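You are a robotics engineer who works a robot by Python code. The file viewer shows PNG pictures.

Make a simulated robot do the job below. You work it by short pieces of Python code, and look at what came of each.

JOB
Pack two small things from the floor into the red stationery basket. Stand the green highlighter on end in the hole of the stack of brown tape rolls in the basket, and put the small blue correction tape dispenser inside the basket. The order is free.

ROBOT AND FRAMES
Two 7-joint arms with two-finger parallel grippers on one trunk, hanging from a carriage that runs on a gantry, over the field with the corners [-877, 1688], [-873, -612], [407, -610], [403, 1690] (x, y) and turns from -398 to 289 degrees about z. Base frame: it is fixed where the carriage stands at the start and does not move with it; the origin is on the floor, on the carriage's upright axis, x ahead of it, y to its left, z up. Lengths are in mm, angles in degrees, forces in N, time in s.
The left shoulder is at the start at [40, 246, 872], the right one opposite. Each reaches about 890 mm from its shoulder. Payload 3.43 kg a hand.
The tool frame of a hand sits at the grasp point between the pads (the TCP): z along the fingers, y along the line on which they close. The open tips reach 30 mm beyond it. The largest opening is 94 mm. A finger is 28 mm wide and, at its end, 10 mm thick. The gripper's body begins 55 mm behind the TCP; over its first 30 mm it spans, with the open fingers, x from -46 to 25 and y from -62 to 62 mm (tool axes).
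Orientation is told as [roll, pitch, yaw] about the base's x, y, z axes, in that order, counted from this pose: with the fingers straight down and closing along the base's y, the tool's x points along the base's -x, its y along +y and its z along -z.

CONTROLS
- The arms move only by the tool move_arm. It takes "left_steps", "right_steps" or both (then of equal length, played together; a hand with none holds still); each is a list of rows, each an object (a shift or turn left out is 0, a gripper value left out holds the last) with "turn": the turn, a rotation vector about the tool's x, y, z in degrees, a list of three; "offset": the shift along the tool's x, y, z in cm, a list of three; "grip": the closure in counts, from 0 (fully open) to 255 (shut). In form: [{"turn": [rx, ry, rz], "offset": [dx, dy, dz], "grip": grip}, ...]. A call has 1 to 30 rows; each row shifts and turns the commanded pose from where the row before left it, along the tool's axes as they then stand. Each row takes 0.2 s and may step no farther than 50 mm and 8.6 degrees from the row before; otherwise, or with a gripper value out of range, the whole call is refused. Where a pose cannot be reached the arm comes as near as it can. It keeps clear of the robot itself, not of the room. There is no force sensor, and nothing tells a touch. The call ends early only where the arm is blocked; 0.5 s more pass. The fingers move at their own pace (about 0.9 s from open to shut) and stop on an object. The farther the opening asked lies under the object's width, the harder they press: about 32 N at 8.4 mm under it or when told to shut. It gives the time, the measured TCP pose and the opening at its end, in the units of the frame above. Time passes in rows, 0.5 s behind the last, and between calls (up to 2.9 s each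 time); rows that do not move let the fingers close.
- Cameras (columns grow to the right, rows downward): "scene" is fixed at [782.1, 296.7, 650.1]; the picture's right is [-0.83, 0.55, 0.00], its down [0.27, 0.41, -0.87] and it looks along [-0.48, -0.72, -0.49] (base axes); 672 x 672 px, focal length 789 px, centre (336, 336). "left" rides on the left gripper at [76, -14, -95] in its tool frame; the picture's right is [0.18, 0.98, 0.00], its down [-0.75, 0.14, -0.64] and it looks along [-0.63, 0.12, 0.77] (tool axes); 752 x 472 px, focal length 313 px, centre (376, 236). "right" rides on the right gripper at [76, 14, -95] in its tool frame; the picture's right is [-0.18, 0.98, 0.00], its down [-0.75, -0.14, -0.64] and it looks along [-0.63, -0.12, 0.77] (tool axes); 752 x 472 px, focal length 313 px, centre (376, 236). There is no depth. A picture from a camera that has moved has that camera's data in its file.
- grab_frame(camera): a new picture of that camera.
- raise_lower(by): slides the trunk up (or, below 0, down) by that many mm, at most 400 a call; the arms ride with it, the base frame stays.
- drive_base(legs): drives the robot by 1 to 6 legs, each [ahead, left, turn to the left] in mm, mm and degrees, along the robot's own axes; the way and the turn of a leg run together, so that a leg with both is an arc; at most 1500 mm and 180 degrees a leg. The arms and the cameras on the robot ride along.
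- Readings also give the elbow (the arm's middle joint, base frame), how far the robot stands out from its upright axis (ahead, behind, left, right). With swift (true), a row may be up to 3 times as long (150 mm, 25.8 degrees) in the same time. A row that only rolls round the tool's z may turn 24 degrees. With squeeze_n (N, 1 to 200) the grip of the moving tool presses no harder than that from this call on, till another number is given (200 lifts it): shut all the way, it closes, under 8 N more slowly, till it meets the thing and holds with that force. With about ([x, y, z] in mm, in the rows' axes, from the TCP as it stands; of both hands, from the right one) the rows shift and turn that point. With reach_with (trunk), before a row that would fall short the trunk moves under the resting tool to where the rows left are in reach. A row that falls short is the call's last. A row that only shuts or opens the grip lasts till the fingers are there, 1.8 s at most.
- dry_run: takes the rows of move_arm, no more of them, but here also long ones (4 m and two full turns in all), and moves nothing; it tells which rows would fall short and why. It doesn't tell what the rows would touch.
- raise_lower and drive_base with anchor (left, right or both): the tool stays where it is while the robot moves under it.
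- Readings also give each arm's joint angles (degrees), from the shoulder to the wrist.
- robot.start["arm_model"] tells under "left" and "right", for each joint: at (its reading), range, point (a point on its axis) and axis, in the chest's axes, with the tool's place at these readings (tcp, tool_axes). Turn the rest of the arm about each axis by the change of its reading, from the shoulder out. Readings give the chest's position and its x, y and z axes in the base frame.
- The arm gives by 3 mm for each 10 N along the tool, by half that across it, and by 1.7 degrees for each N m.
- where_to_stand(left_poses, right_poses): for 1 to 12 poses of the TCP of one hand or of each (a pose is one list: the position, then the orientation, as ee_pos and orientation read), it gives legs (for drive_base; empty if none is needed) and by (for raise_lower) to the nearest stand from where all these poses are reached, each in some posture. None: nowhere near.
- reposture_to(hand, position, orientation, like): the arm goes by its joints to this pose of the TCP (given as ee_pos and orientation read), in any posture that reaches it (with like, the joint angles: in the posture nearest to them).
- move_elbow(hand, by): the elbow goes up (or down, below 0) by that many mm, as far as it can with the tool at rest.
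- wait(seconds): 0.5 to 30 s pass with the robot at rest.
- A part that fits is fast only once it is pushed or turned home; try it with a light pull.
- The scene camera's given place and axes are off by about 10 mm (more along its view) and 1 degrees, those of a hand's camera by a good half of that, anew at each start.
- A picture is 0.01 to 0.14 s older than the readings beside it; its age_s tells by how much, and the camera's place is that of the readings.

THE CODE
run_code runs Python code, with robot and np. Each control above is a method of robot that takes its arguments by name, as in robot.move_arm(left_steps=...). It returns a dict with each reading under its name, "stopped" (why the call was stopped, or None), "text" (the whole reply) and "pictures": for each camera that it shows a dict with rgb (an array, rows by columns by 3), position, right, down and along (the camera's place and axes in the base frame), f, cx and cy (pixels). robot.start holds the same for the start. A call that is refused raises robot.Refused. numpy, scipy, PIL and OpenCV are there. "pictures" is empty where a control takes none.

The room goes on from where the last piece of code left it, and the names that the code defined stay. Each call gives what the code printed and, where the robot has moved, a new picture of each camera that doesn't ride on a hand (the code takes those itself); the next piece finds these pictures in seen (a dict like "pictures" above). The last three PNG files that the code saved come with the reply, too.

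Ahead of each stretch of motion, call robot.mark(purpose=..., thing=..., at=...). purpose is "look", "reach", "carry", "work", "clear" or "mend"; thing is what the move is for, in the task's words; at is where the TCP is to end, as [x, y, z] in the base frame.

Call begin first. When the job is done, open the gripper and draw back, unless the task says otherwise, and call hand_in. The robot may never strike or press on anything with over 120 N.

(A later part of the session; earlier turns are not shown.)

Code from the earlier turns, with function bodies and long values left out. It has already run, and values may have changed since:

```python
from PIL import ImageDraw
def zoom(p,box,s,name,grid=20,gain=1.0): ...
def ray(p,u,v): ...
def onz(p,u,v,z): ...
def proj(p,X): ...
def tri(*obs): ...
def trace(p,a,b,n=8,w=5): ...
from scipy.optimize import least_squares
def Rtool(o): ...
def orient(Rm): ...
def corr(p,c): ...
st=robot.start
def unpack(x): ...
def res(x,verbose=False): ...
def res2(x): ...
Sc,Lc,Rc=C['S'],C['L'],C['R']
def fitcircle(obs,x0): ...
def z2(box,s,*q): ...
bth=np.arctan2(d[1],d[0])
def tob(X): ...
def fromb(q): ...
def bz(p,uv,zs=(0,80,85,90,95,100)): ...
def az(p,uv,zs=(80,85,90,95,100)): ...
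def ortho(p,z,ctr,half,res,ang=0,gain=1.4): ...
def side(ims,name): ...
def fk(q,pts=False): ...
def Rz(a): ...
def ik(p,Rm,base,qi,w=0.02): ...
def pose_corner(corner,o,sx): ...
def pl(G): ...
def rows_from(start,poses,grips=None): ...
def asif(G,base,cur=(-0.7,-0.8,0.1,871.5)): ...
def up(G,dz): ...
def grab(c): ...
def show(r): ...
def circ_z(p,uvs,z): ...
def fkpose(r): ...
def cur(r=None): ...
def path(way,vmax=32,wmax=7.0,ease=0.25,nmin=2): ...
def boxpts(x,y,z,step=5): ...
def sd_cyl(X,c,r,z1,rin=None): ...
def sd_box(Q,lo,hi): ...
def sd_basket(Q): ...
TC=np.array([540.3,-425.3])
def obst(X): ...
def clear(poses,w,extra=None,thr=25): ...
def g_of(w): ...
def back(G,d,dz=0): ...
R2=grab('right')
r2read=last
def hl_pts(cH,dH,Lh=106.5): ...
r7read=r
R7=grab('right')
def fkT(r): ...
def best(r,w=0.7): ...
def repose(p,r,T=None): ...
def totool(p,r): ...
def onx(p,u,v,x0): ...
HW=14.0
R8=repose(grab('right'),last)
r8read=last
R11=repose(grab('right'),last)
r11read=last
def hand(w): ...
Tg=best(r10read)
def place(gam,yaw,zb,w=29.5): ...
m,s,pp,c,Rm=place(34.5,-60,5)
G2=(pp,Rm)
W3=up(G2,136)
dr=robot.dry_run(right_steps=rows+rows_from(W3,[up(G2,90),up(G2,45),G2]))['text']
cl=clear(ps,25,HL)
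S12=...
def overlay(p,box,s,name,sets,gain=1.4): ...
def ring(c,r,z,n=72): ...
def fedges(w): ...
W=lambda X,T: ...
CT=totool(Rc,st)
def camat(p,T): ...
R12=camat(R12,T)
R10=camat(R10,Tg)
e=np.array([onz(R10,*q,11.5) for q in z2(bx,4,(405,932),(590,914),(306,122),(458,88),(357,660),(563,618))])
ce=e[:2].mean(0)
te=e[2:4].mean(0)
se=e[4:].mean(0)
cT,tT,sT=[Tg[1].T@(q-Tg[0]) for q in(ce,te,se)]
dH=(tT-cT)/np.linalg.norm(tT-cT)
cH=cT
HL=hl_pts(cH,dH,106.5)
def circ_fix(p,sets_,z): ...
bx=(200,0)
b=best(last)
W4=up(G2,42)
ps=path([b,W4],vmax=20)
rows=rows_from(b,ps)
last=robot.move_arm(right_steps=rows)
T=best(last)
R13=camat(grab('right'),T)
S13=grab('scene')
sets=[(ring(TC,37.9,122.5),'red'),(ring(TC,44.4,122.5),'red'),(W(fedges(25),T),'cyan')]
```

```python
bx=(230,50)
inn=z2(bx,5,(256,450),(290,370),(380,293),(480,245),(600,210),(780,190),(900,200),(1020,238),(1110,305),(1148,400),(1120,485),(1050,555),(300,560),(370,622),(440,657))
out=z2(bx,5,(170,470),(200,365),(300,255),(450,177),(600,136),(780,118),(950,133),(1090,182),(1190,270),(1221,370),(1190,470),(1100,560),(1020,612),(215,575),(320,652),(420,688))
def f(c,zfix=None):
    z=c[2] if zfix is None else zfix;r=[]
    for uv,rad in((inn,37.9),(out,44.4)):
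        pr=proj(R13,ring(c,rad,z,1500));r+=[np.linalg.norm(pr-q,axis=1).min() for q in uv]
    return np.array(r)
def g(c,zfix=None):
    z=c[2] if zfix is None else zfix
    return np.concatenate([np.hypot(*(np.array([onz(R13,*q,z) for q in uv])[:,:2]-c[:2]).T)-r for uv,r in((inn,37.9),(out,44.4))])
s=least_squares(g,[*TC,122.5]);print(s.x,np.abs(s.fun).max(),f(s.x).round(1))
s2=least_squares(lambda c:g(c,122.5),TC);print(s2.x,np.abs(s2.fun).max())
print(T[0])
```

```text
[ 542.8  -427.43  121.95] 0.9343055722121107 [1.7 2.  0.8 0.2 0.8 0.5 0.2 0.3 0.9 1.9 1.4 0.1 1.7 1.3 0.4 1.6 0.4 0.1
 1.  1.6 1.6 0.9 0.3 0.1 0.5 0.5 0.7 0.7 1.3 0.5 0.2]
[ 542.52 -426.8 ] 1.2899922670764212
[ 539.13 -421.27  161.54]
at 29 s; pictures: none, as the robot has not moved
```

```python
TC=np.array([542.5,-427.1])
m,s,pp,c,Rm=place(34.7,-60,4.5);G2=(pp,Rm);print(m,s,pp,c)
b=best(last)
ps=path([b,(G2[0]+[-0.5,0.8,28],G2[1]),G2],vmax=9);rows=rows_from(b,ps);print(len(rows),clear(ps,25,HL))
robot.mark(purpose='carry',thing='green highlighter',at=[float(v) for v in G2[0]])
last=robot.move_arm(right_steps=rows);show(last);print(fkpose(last),G2[0],last['chest axes'])
T=best(last);R14=camat(grab('right'),T);r14read=last;S14=grab('scene')
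sets=[(ring(TC,37.9,122),'red'),(ring(TC,44.4,122),'red')]
overlay(S14,(110,340,240,460),8,'a.png',[(ring((540.9,-426.7),44.4,122.4),'red')]);overlay(R14,(220,100,560,330),4,'b.png',sets)
print(clear([T],29.5,HL))
```

```text
0.9 23.0 [ 540.99 -424.41  117.39] {('fing', 'basket'): (14.9, 0), ('fing', 'jar'): (19.4, 0), ('fing', 'tape'): (0.9, 0), ('fing', 'wipes'): (13.3, 0), ('body', 'jar'): (10.9, 0), ('load', 'floor'): (4.5, 0), ('load', 'basket'): (22.8, 0), ('load', 'tape'): (6.4, 0), ('load', 'wipes'): (16.7, 0)}
6 {('fing', 'tape'): (1.9, 5), ('load', 'tape'): (6.4, 5), ('load', 'wipes'): (16.7, 5), ('fing', 'jar'): (21.6, 4), ('fing', 'wipes'): (14.1, 4), ('fing', 'basket'): (16.8, 5), ('body', 'jar'): (10.9, 5), ('load', 'floor'): (4.5, 5), ('load', 'basket'): (22.8, 5)}
stopped None
t 30.7
right_ee_pos [541.4, -424.7, 117.6]
right_orientation [-0.2, -34.5, -60.1]
right_gripper_width 25.0
right_joint angles [-41.1, -7.3, 10.1, 76.7, 39.0, -29.4, 69.7]
robot x, y, heading [283.8, -111.0, 43.9]
chest position [284.6, -111.7, 847.5]
(array([ 542.84, -423.74,  118.73]), array([ -0.1 , -34.46, -59.97])) [ 540.99 -424.41  117.39] [[0.7254, 0.6883, 0.0001], [-0.6883, 0.7254, 0.0], [0.0, 0.0, 1.0]]
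{('fing', 'basket'): (14.1, 0), ('fing', 'jar'): (20.9, 0), ('fing', 'tape'): (0.7, 0), ('fing', 'wipes'): (13.5, 0), ('body', 'jar'): (12.2, 0), ('load', 'floor'): (5.4, 0), ('load', 'basket'): (21.8, 0), ('load', 'tape'): (5.6, 0), ('load', 'wipes'): (16.8, 0)}
at 31 s; pictures: scene, a.png, b.png
```

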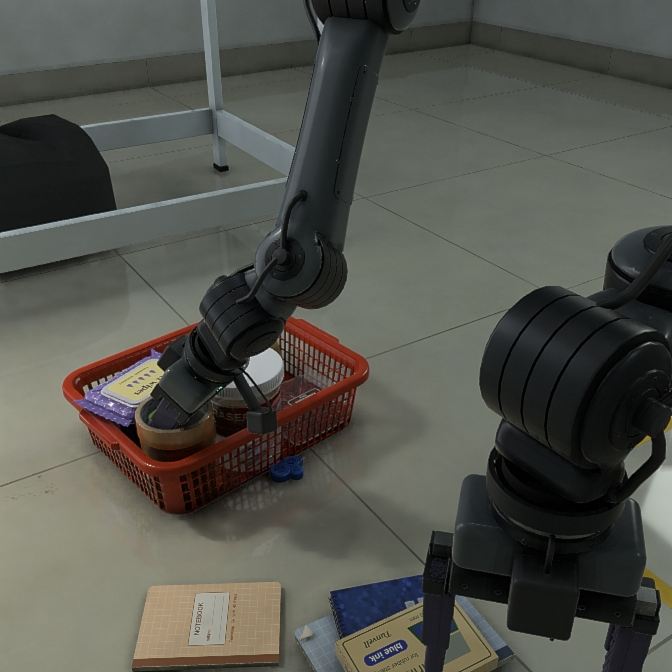

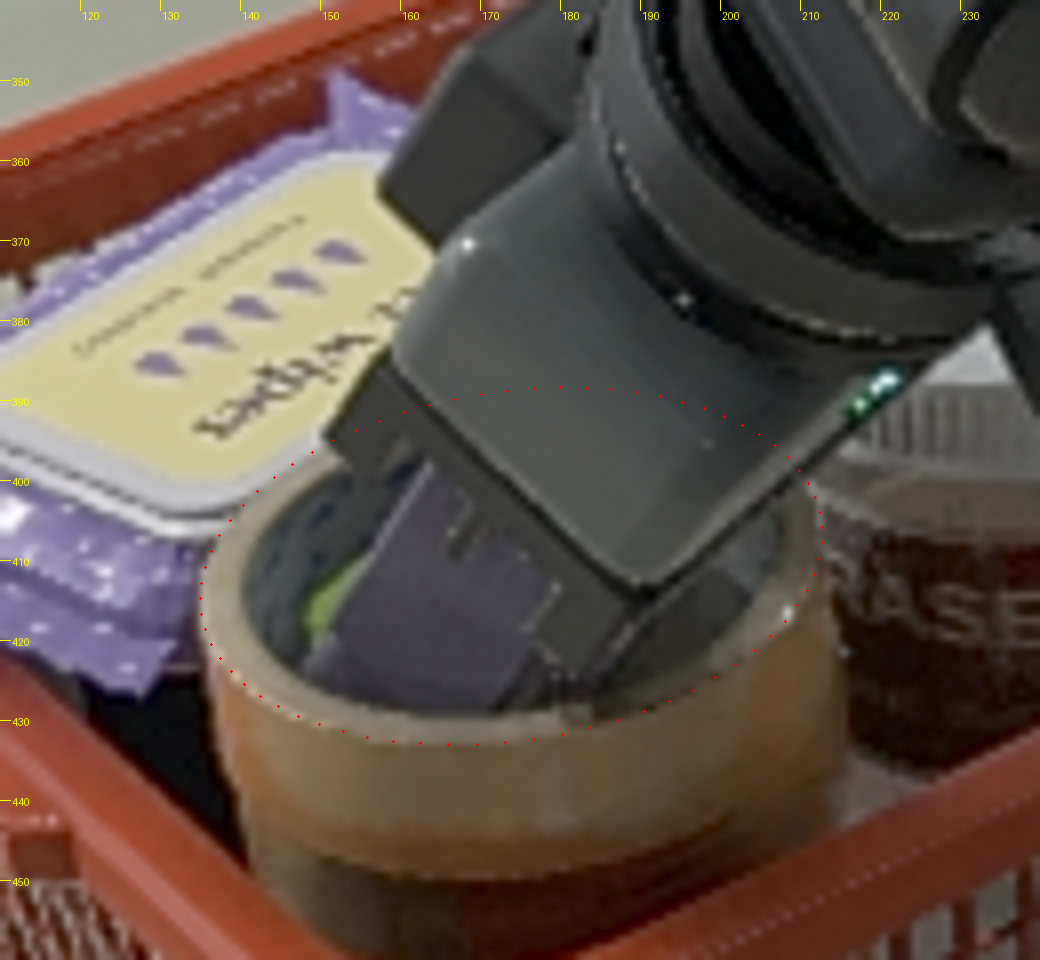

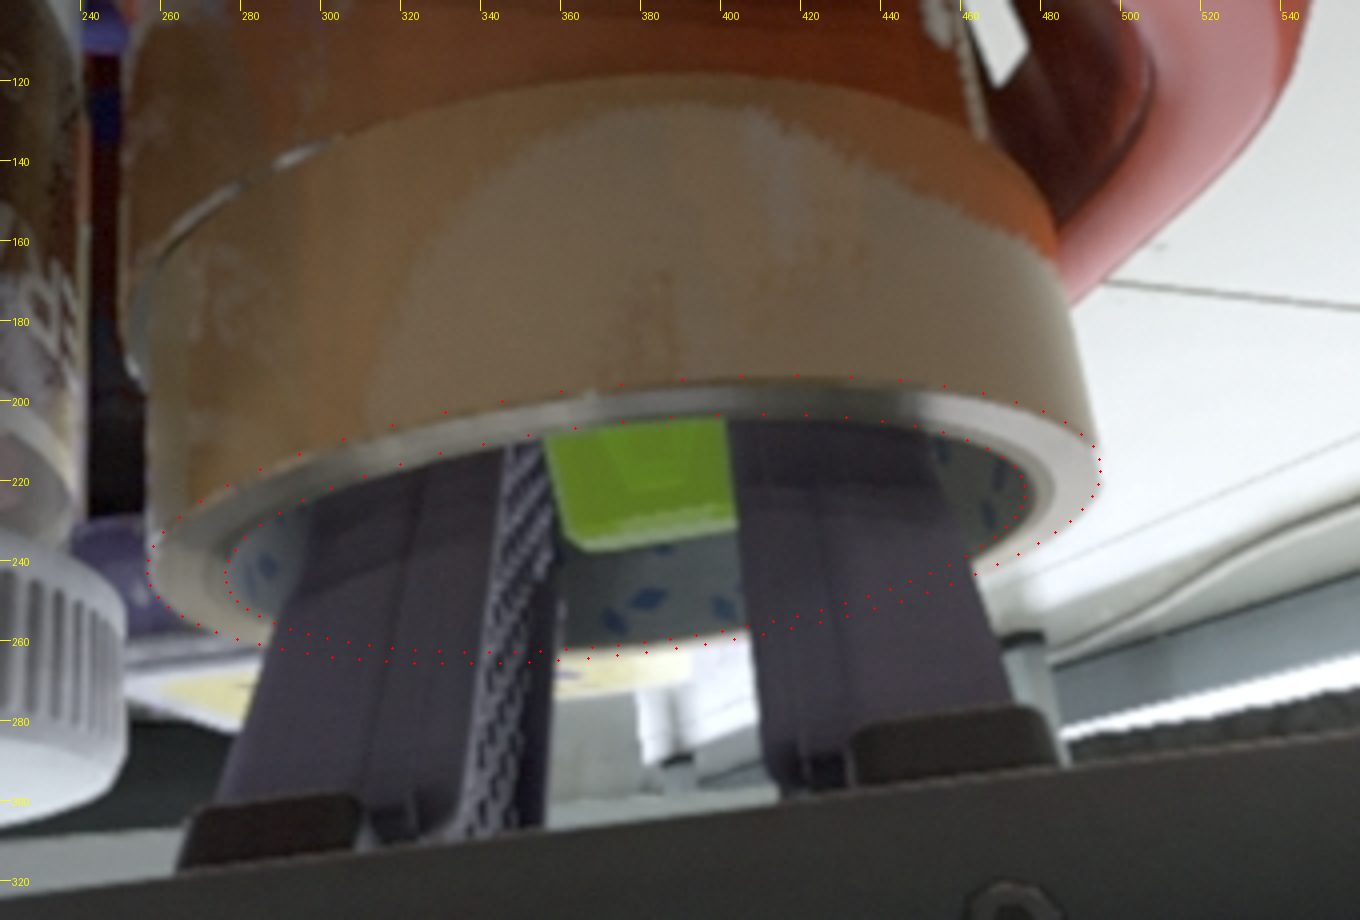

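```python
robot.mark(purpose='clear',thing='green highlighter',at=[float(v) for v in back(T,40,25)[0]])
last=robot.move_arm(right_steps=[{'grip':int(round(g_of(29.5)))},{}]);show(last)
T=best(last);R15=camat(grab('right'),T);S15=grab('scene')
overlay(S15,(110,340,240,460),8,'a.png',[(ring((540.9,-426.7),44.4,122.4),'red')]);overlay(R15,(220,100,560,330),4,'b.png',sets)
```

```text
stopped None
t 31.6
right_ee_pos [541.4, -424.8, 116.9]
right_orientation [0.0, -34.4, -60.0]
right_gripper_width 27.2
right_joint angles [-41.0, -7.3, 10.1, 76.5, 38.9, -29.3, 69.8]
robot x, y, heading [283.8, -111.0, 43.9]
chest position [284.6, -111.7, 847.4]
at 32 s; pictures: scene, a.png, b.png
```

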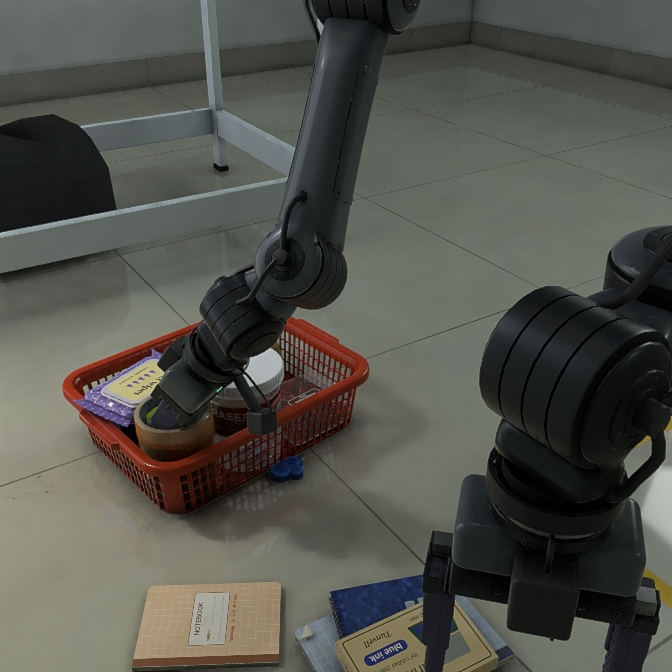

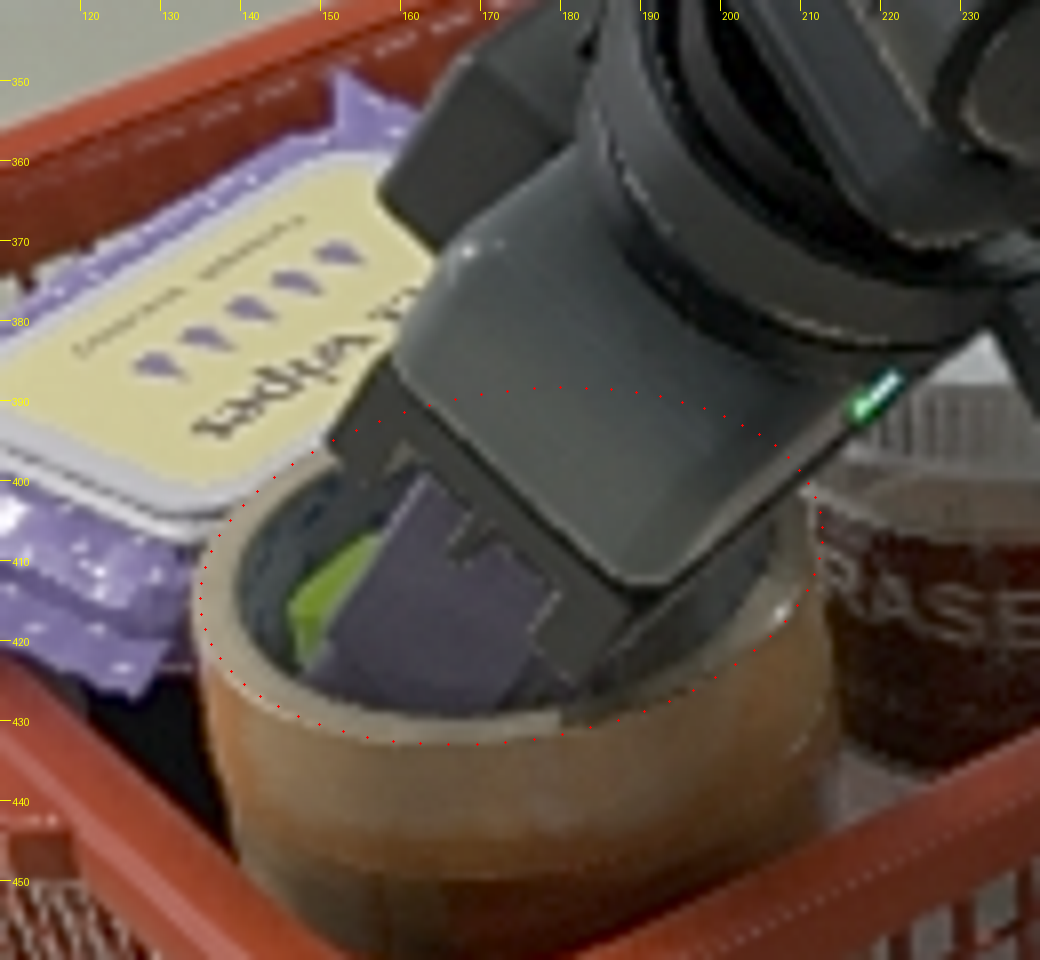

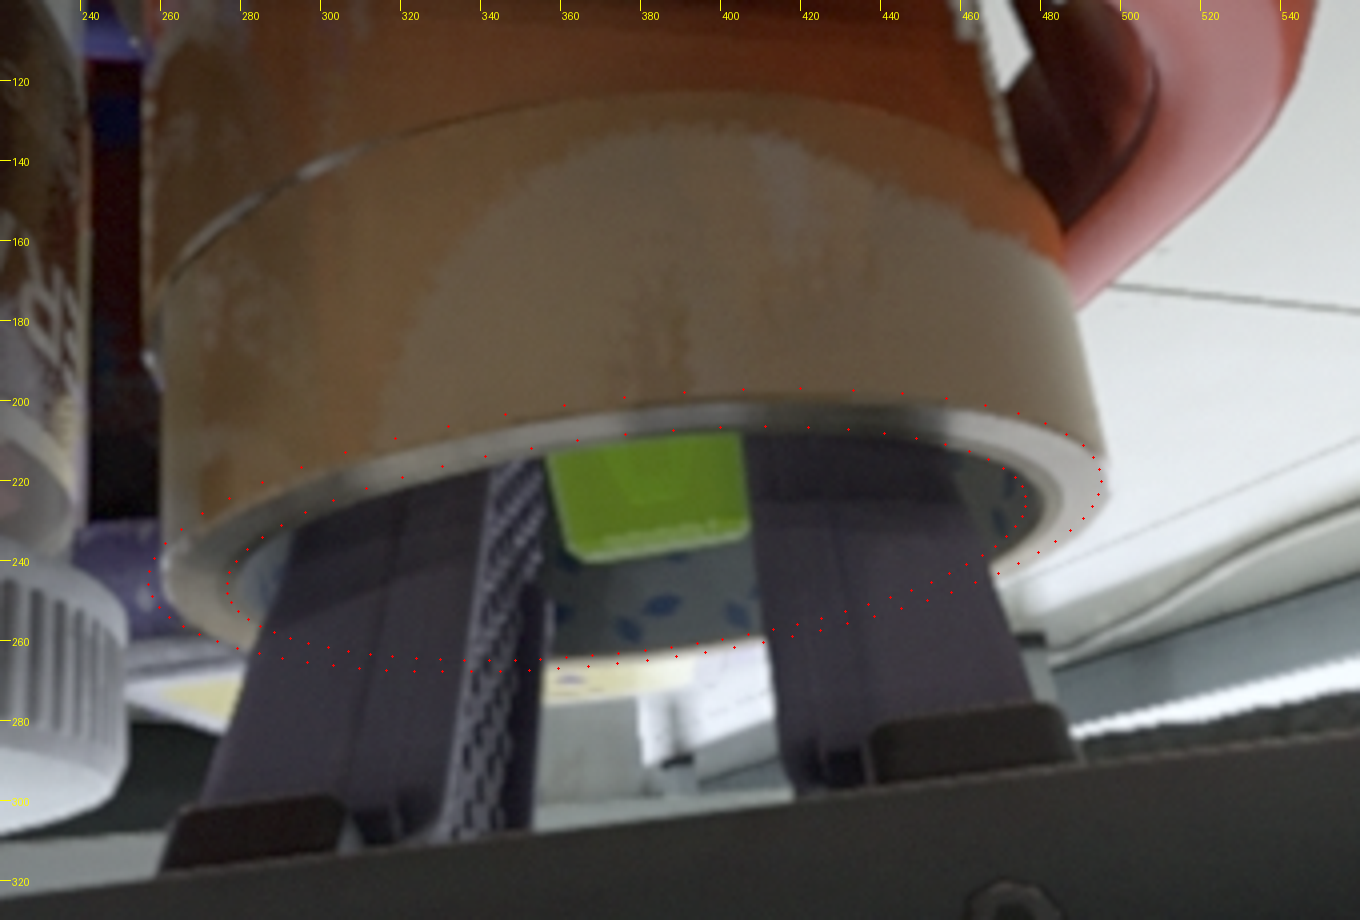

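```python
R16=camat(grab('right'),T);S16=grab('scene')
overlay(S16,(110,340,240,460),6,'a.png',[(ring((540.9,-426.7),44.4,122.4),'red')]);overlay(R16,(220,100,560,330),4,'b.png',sets)
R8c=camat(R8,best(r8read));R11c=camat(R11,best(r11read));R2c=camat(R2,best(r2read))
ims=[ortho(p,12.5,fromb([-8,132,0]),40,.125,ang=bth,gain=1.7) for p in(R2c,R8c,R11c)];side(ims,'c.png')
```

```text
at 32 s; pictures: a.png, b.png, c.png
```

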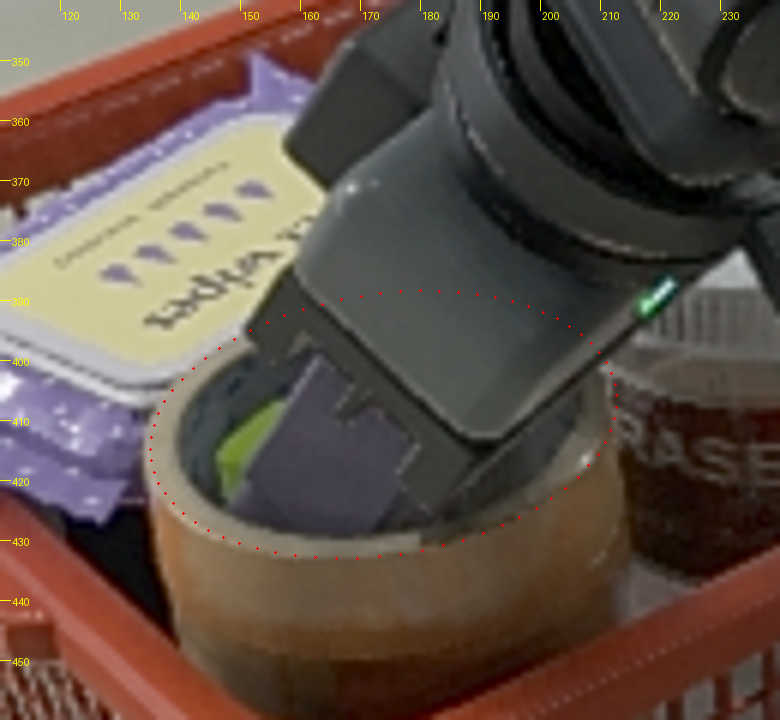

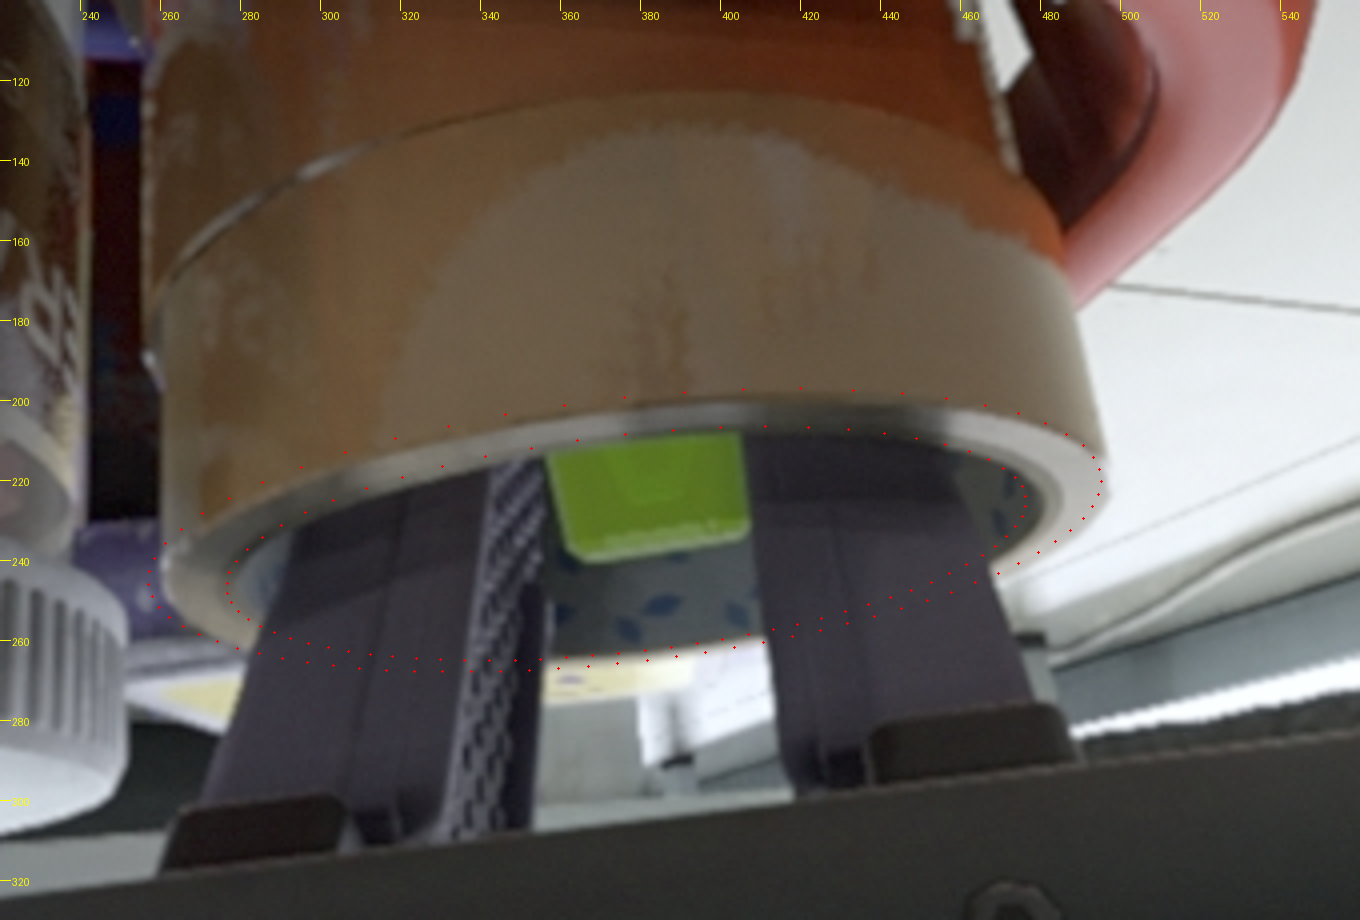

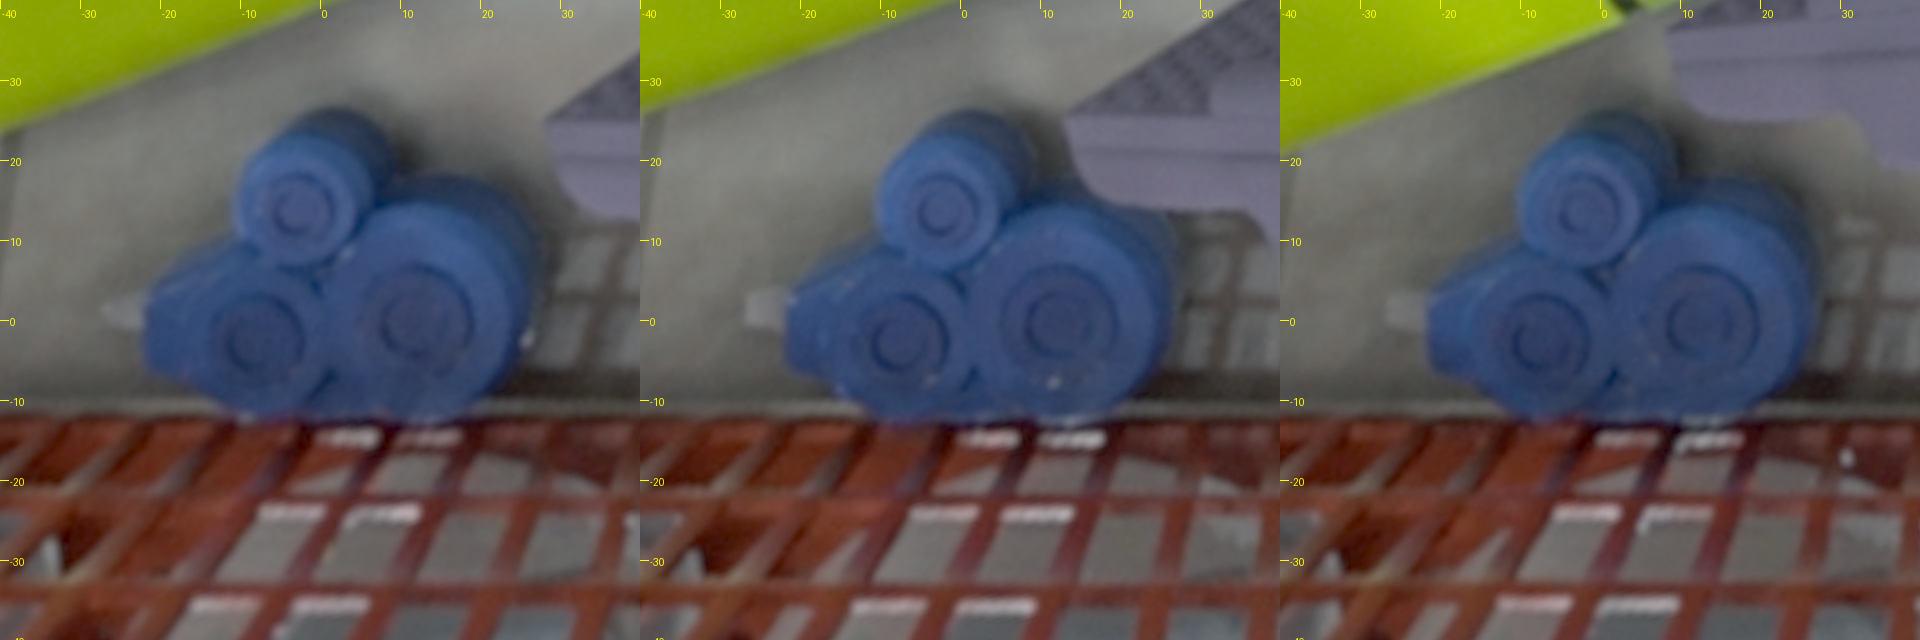

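```python
last=robot.move_arm(right_steps=[{'grip':184},{},{}]);show(last)
T=best(last);R17=camat(grab('right'),T);S17=grab('scene')
overlay(S17,(110,340,240,460),6,'a.png',[(ring((540.9,-426.7),44.4,122.4),'red')]);overlay(R17,(220,100,560,330),4,'b.png',sets)
```

```text
stopped None
t 33.1
right_ee_pos [541.3, -424.9, 117.0]
right_orientation [-0.1, -34.5, -60.1]
right_gripper_width 26.1
right_joint angles [-41.1, -7.3, 10.1, 76.5, 39.0, -29.3, 69.8]
robot x, y, heading [283.8, -111.0, 43.9]
chest position [284.5, -111.7, 847.4]
at 33 s; pictures: scene, a.png, b.png
```

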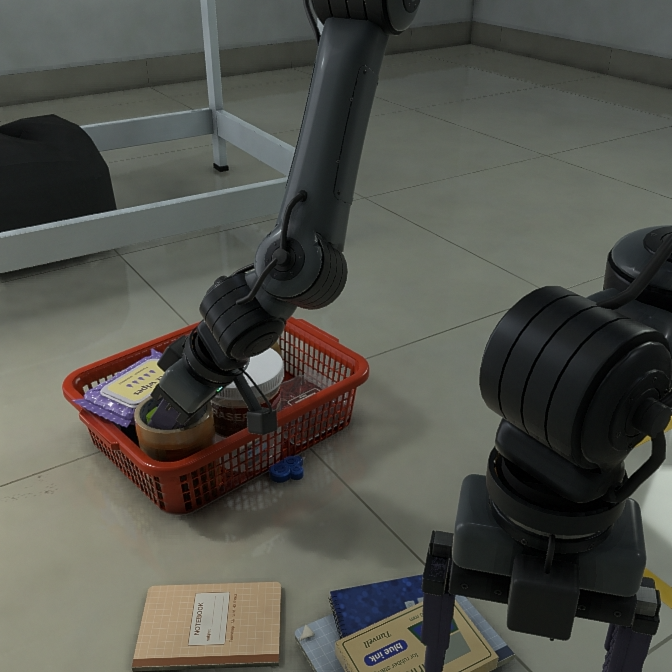

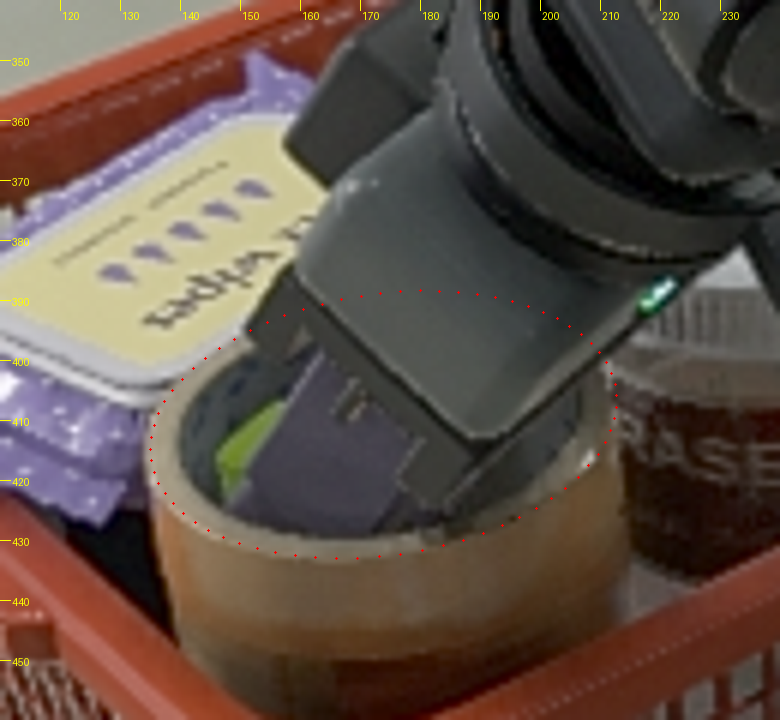

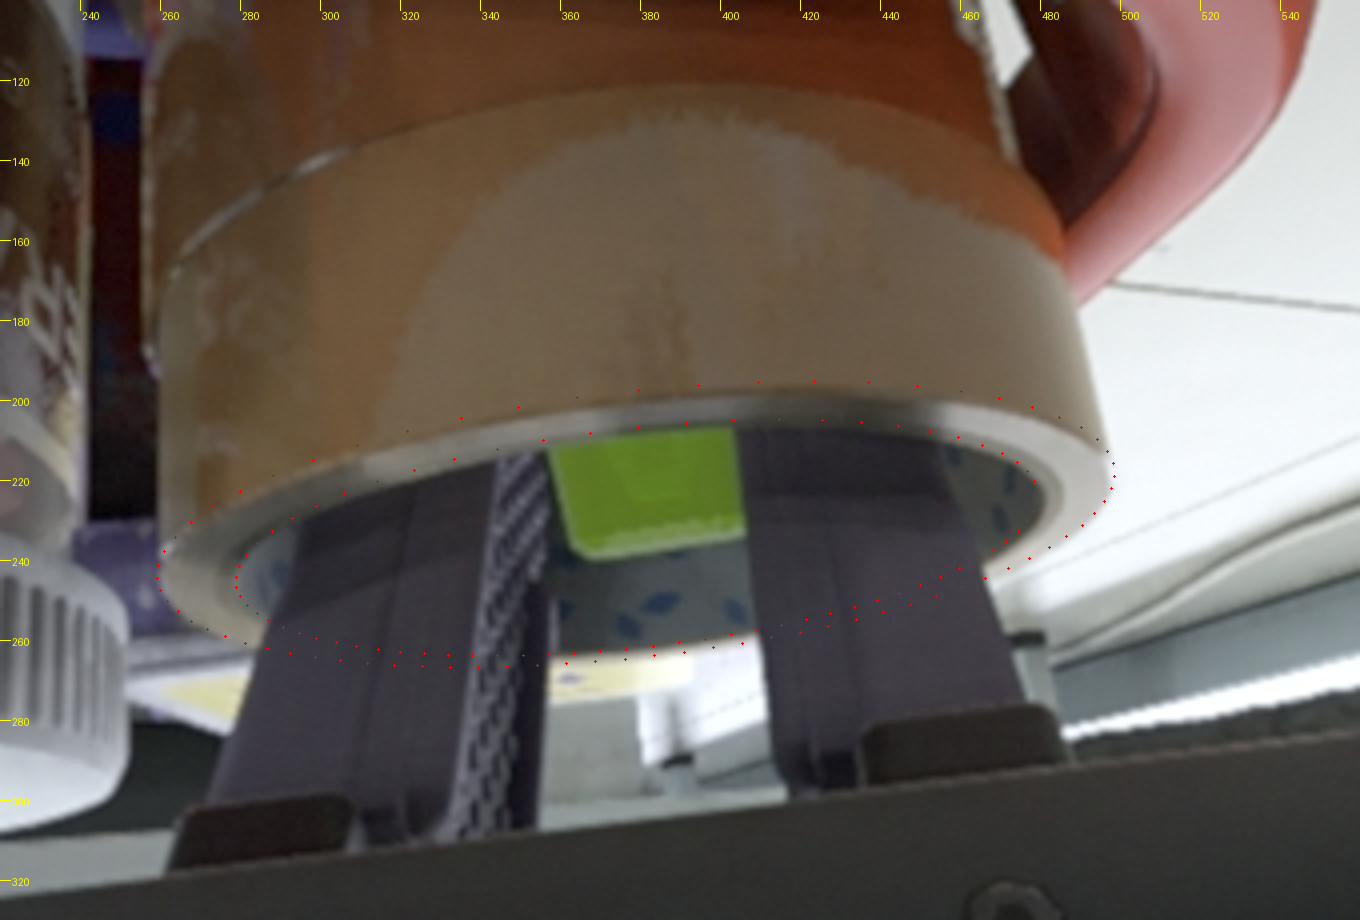

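```python
b=best(last);tg=back(b,16,4)
rows=rows_from(b,path([b,tg],vmax=6));print(len(rows))
last=robot.move_arm(right_steps=rows);show(last)
T=best(last);R18=camat(grab('right'),T);S18=grab('scene')
overlay(S18,(110,340,240,460),6,'a.png',[(ring((540.9,-426.7),44.4,122.4),'red')]);overlay(R18,(220,70,560,300),4,'b.png',sets)
```

```text
4
stopped None
t 34.3
right_ee_pos [536.4, -417.7, 134.1]
right_orientation [-0.1, -34.3, -60.1]
right_gripper_width 26.1
right_joint angles [-43.4, -8.5, 9.1, 81.3, 41.0, -30.7, 67.5]
robot x, y, heading [283.8, -111.0, 43.9]
chest position [284.4, -111.8, 847.4]
at 34 s; pictures: scene, a.png, b.png
```

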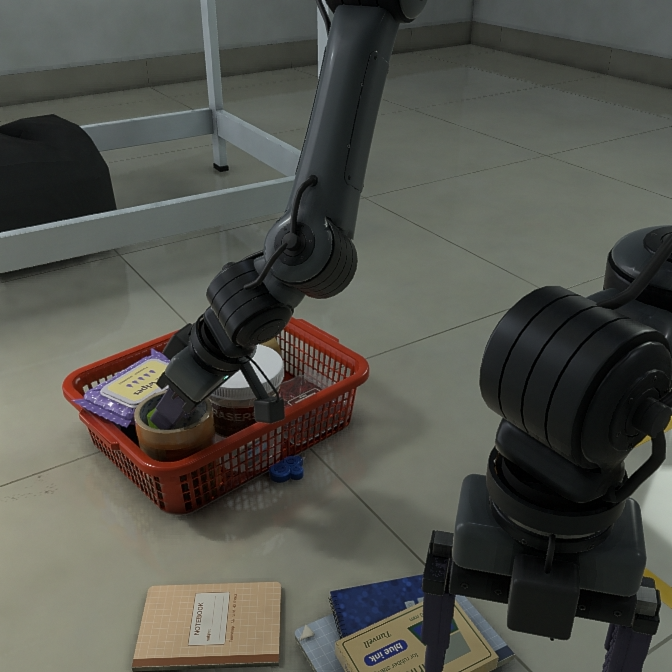

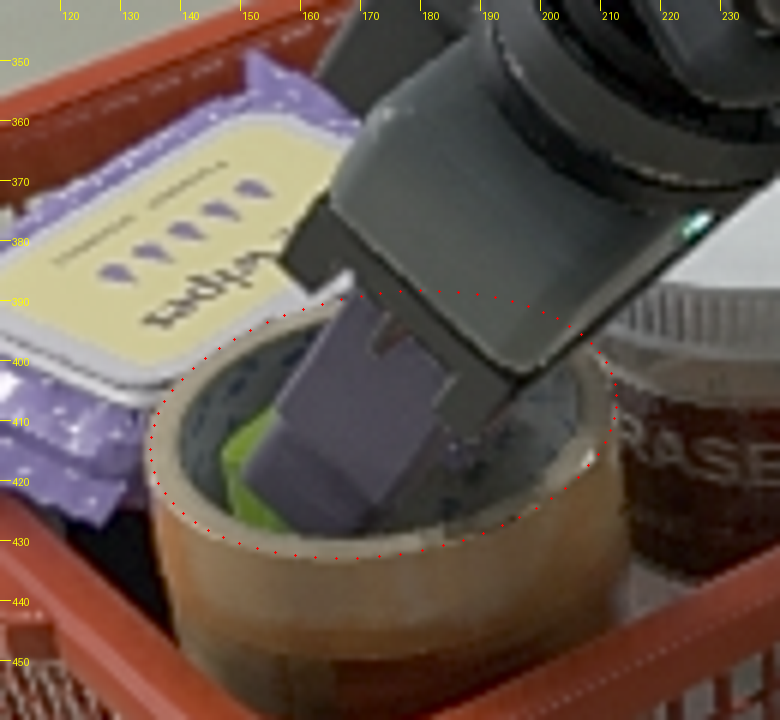

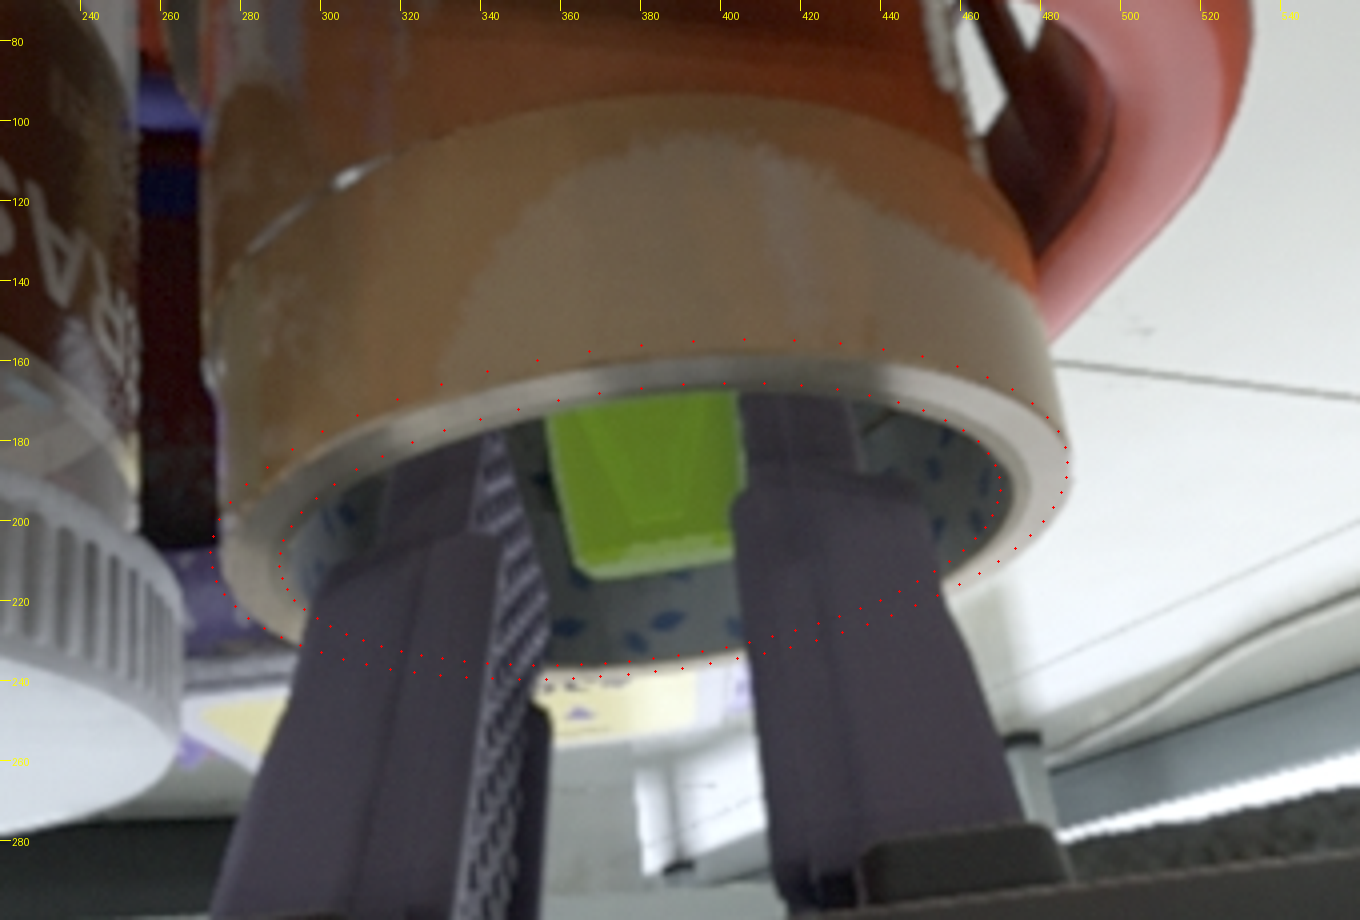

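```python
byaw=np.degrees(bth)-90
G3=pose_corner(fromb([-9.5,139.3,2.2]),[0,-30,byaw],1);pre3=back(G3,32,3)
print(clear([G3],68),clear([pre3],68))
b=best(last);out1=back(b,32,16)
ps=path([b,out1,(np.array([478,-335,170.]),Rtool([0,-32,-70])),(np.array([420,-325,115.]),Rtool([0,-30,-79])),pre3],vmax=26,ease=.3)
gr=[None]*len(ps);k=[i for i,p in enumerate(ps) if p[0][2]>168][0]+1;gr[k]=g_of(68)
ws=[26.1 if i<k else 68 for i in range(len(ps))]
print(len(ps),k,[p[0].round().tolist() for p in ps]);print(clear(ps[:k],26.1));cl=clear(ps[k:],68);print(cl)
rows=rows_from(b,ps,gr);dr=robot.dry_run(right_steps=rows+rows_from(pre3,[G3]))['text'];print(dr)
```

```text
{('fing', 'floor'): (2.4, 0), ('fing', 'basket'): (1.3, 0), ('fing', 'jar'): (3.3, 0), ('fing', 'bag'): (6.3, 0), ('body', 'basket'): (8.8, 0), ('body', 'jar'): (15.0, 0)} {('fing', 'basket'): (13.1, 0), ('fing', 'jar'): (18.7, 0)}
14 3 [[536.0, -416.0, 144.0], [534.0, -413.0, 157.0], [530.0, -407.0, 174.0], [520.0, -388.0, 176.0], [507.0, -367.0, 175.0], [492.0, -346.0, 173.0], [472.0, -333.0, 168.0], [452.0, -329.0, 154.0], [434.0, -326.0, 137.0], [420.0, -325.0, 116.0], [414.0, -332.0, 96.0], [411.0, -344.0, 82.0], [410.0, -354.0, 73.0], [410.0, -361.0, 66.0]]
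{('fing', 'jar'): (21.0, 0), ('fing', 'tape'): (9.6, 0)}
{('fing', 'jar'): (7.9, 0), ('fing', 'tape'): (22.3, 0), ('fing', 'basket'): (13.1, 10)}
every row is in reach
at 34 s; pictures: scene
```

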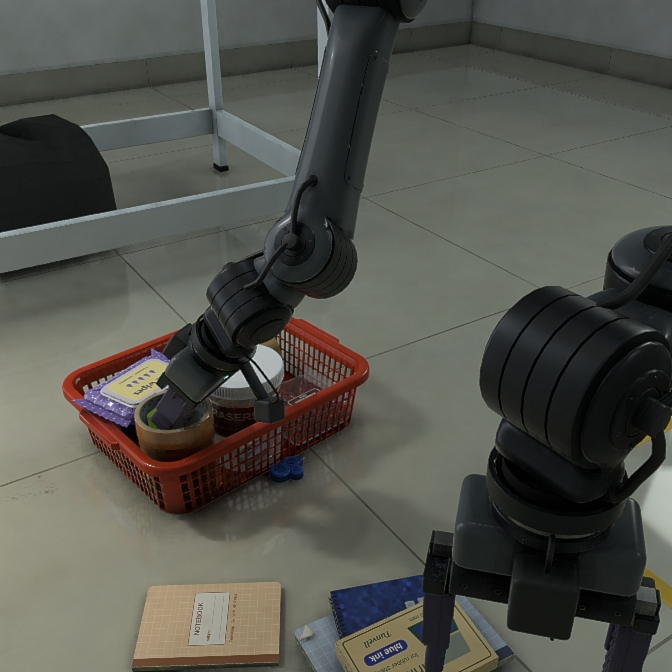

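```python
gr=[None]*len(ps);gr[4]=g_of(68);rows=rows_from(b,ps,gr)
robot.mark(purpose='reach',thing='blue correction tape dispenser',at=[float(v) for v in G3[0]])
last=robot.move_arm(right_steps=rows);show(last);print(fkpose(last),pre3[0])
T=best(last);R19=camat(grab('right'),T);r19read=last;S19=grab('scene')
disp=np.vstack([ring(fromb([4,131.7,0]),13,12.5,36),ring(fromb([-15.5,129.3,0]),10,12.5,30),ring(fromb([-11,146,0]),8.3,12.5,24),fromb([[-36.3,130,3],[-36.3,130,9.5]])])
wall=fromb(np.linspace([-60,111.5,0],[60,111.5,0],40))
overlay(R19,(240,60,520,270),5,'a.png',[(disp,'red'),(wall,'yellow'),(W(fedges(last['right_gripper_width']),T),'cyan')],1.7)
zoom(S19,(110,340,240,460),6,'b.png',10,1.4)
```

```text
stopped None
t 37.4
right_ee_pos [409.7, -359.2, 64.6]
right_orientation [0.4, -30.2, -80.5]
right_gripper_width 67.9
right_joint angles [-35.9, -8.1, -6.9, 58.4, 43.3, -34.3, 104.8]
robot x, y, heading [283.8, -111.0, 43.9]
chest position [284.5, -111.8, 847.3]
(array([ 409.76, -359.27,   64.28]), array([  0.31, -30.13, -80.51])) [ 409.69 -360.51   65.89]
at 37 s; pictures: scene, a.png, b.png
```

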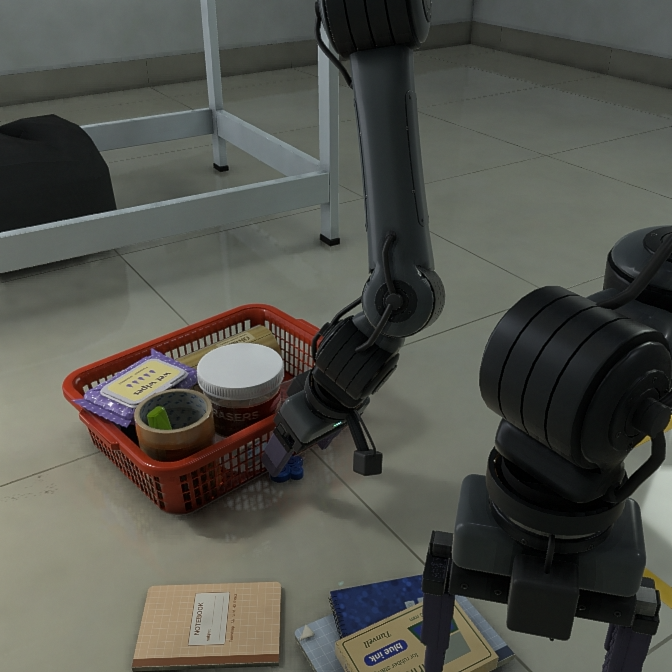

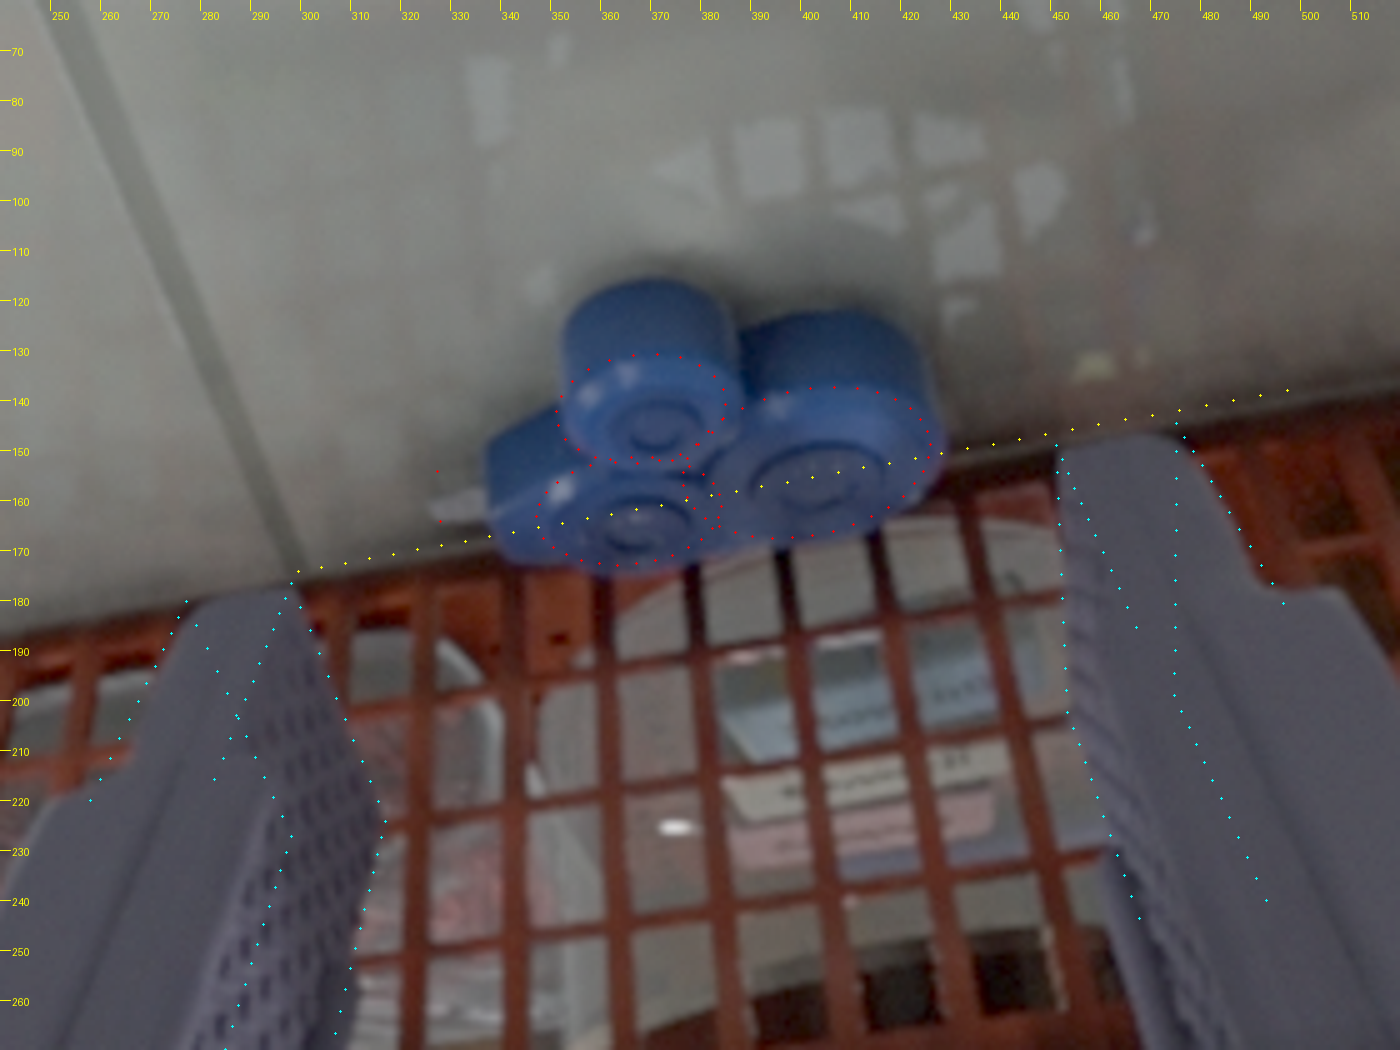

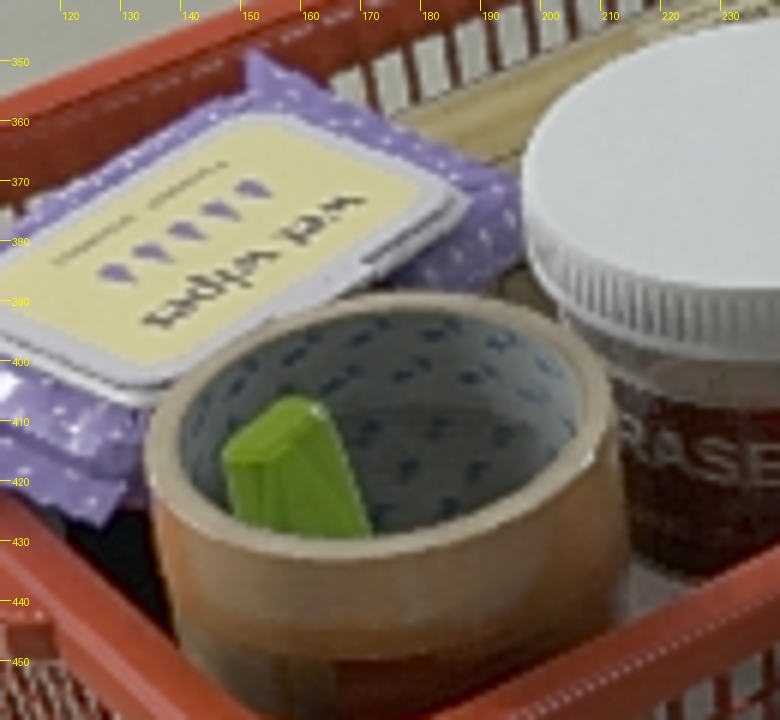

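```python
G3=pose_corner(fromb([-9.2,139.0,2.7]),[0,-30,byaw],1)
b=best(last);ps=path([b,back(G3,10,1.5),G3],vmax=8);rows=rows_from(b,ps);print(len(rows),clear(ps,68))
last=robot.move_arm(right_steps=rows);show(last);print(fkpose(last),G3[0],last['chest axes'])
for T in(fkT(last),cur(last)):
    print([tob(T[0]+T[1]@[sx*HW,sy*34,30]).round(1).tolist() for sx in(1,-1) for sy in(1,-1)])
T=best(last);R20=camat(grab('right'),T);r20read=last
overlay(R20,(240,90,520,300),5,'a.png',[(disp,'red'),(wall,'yellow')],1.7)
```

```text
6 {('fing', 'basket'): (0.9, 5), ('fing', 'jar'): (3.1, 5), ('fing', 'bag'): (6.0, 5), ('fing', 'floor'): (2.8, 5), ('body', 'jar'): (14.7, 5), ('body', 'basket'): (9.1, 5)}
stopped None
t 39.1
right_ee_pos [413.9, -375.5, 35.0]
right_orientation [-0.1, -29.8, -80.6]
right_gripper_width 67.9
right_joint angles [-30.8, -6.3, -5.4, 47.4, 37.4, -30.9, 111.1]
robot x, y, heading [283.8, -111.0, 43.9]
chest position [284.6, -112.4, 847.4]
(array([ 413.93, -376.52,   35.07]), array([ -0.24, -29.76, -80.55])) [ 412.67 -376.54   35.68] [[0.7254, 0.6883, 0.0002], [-0.6883, 0.7254, 0.0003], [0.0001, -0.0004, 1.0]]
[[25.9, 138.9, 1.9], [-42.1, 139.0, 2.2], [25.9, 114.6, 15.8], [-42.1, 114.7, 16.1]]
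[[26.1, 139.9, 2.0], [-41.9, 140.0, 2.1], [26.1, 115.6, 15.9], [-41.9, 115.7, 16.0]]
at 39 s; pictures: scene, a.png
```

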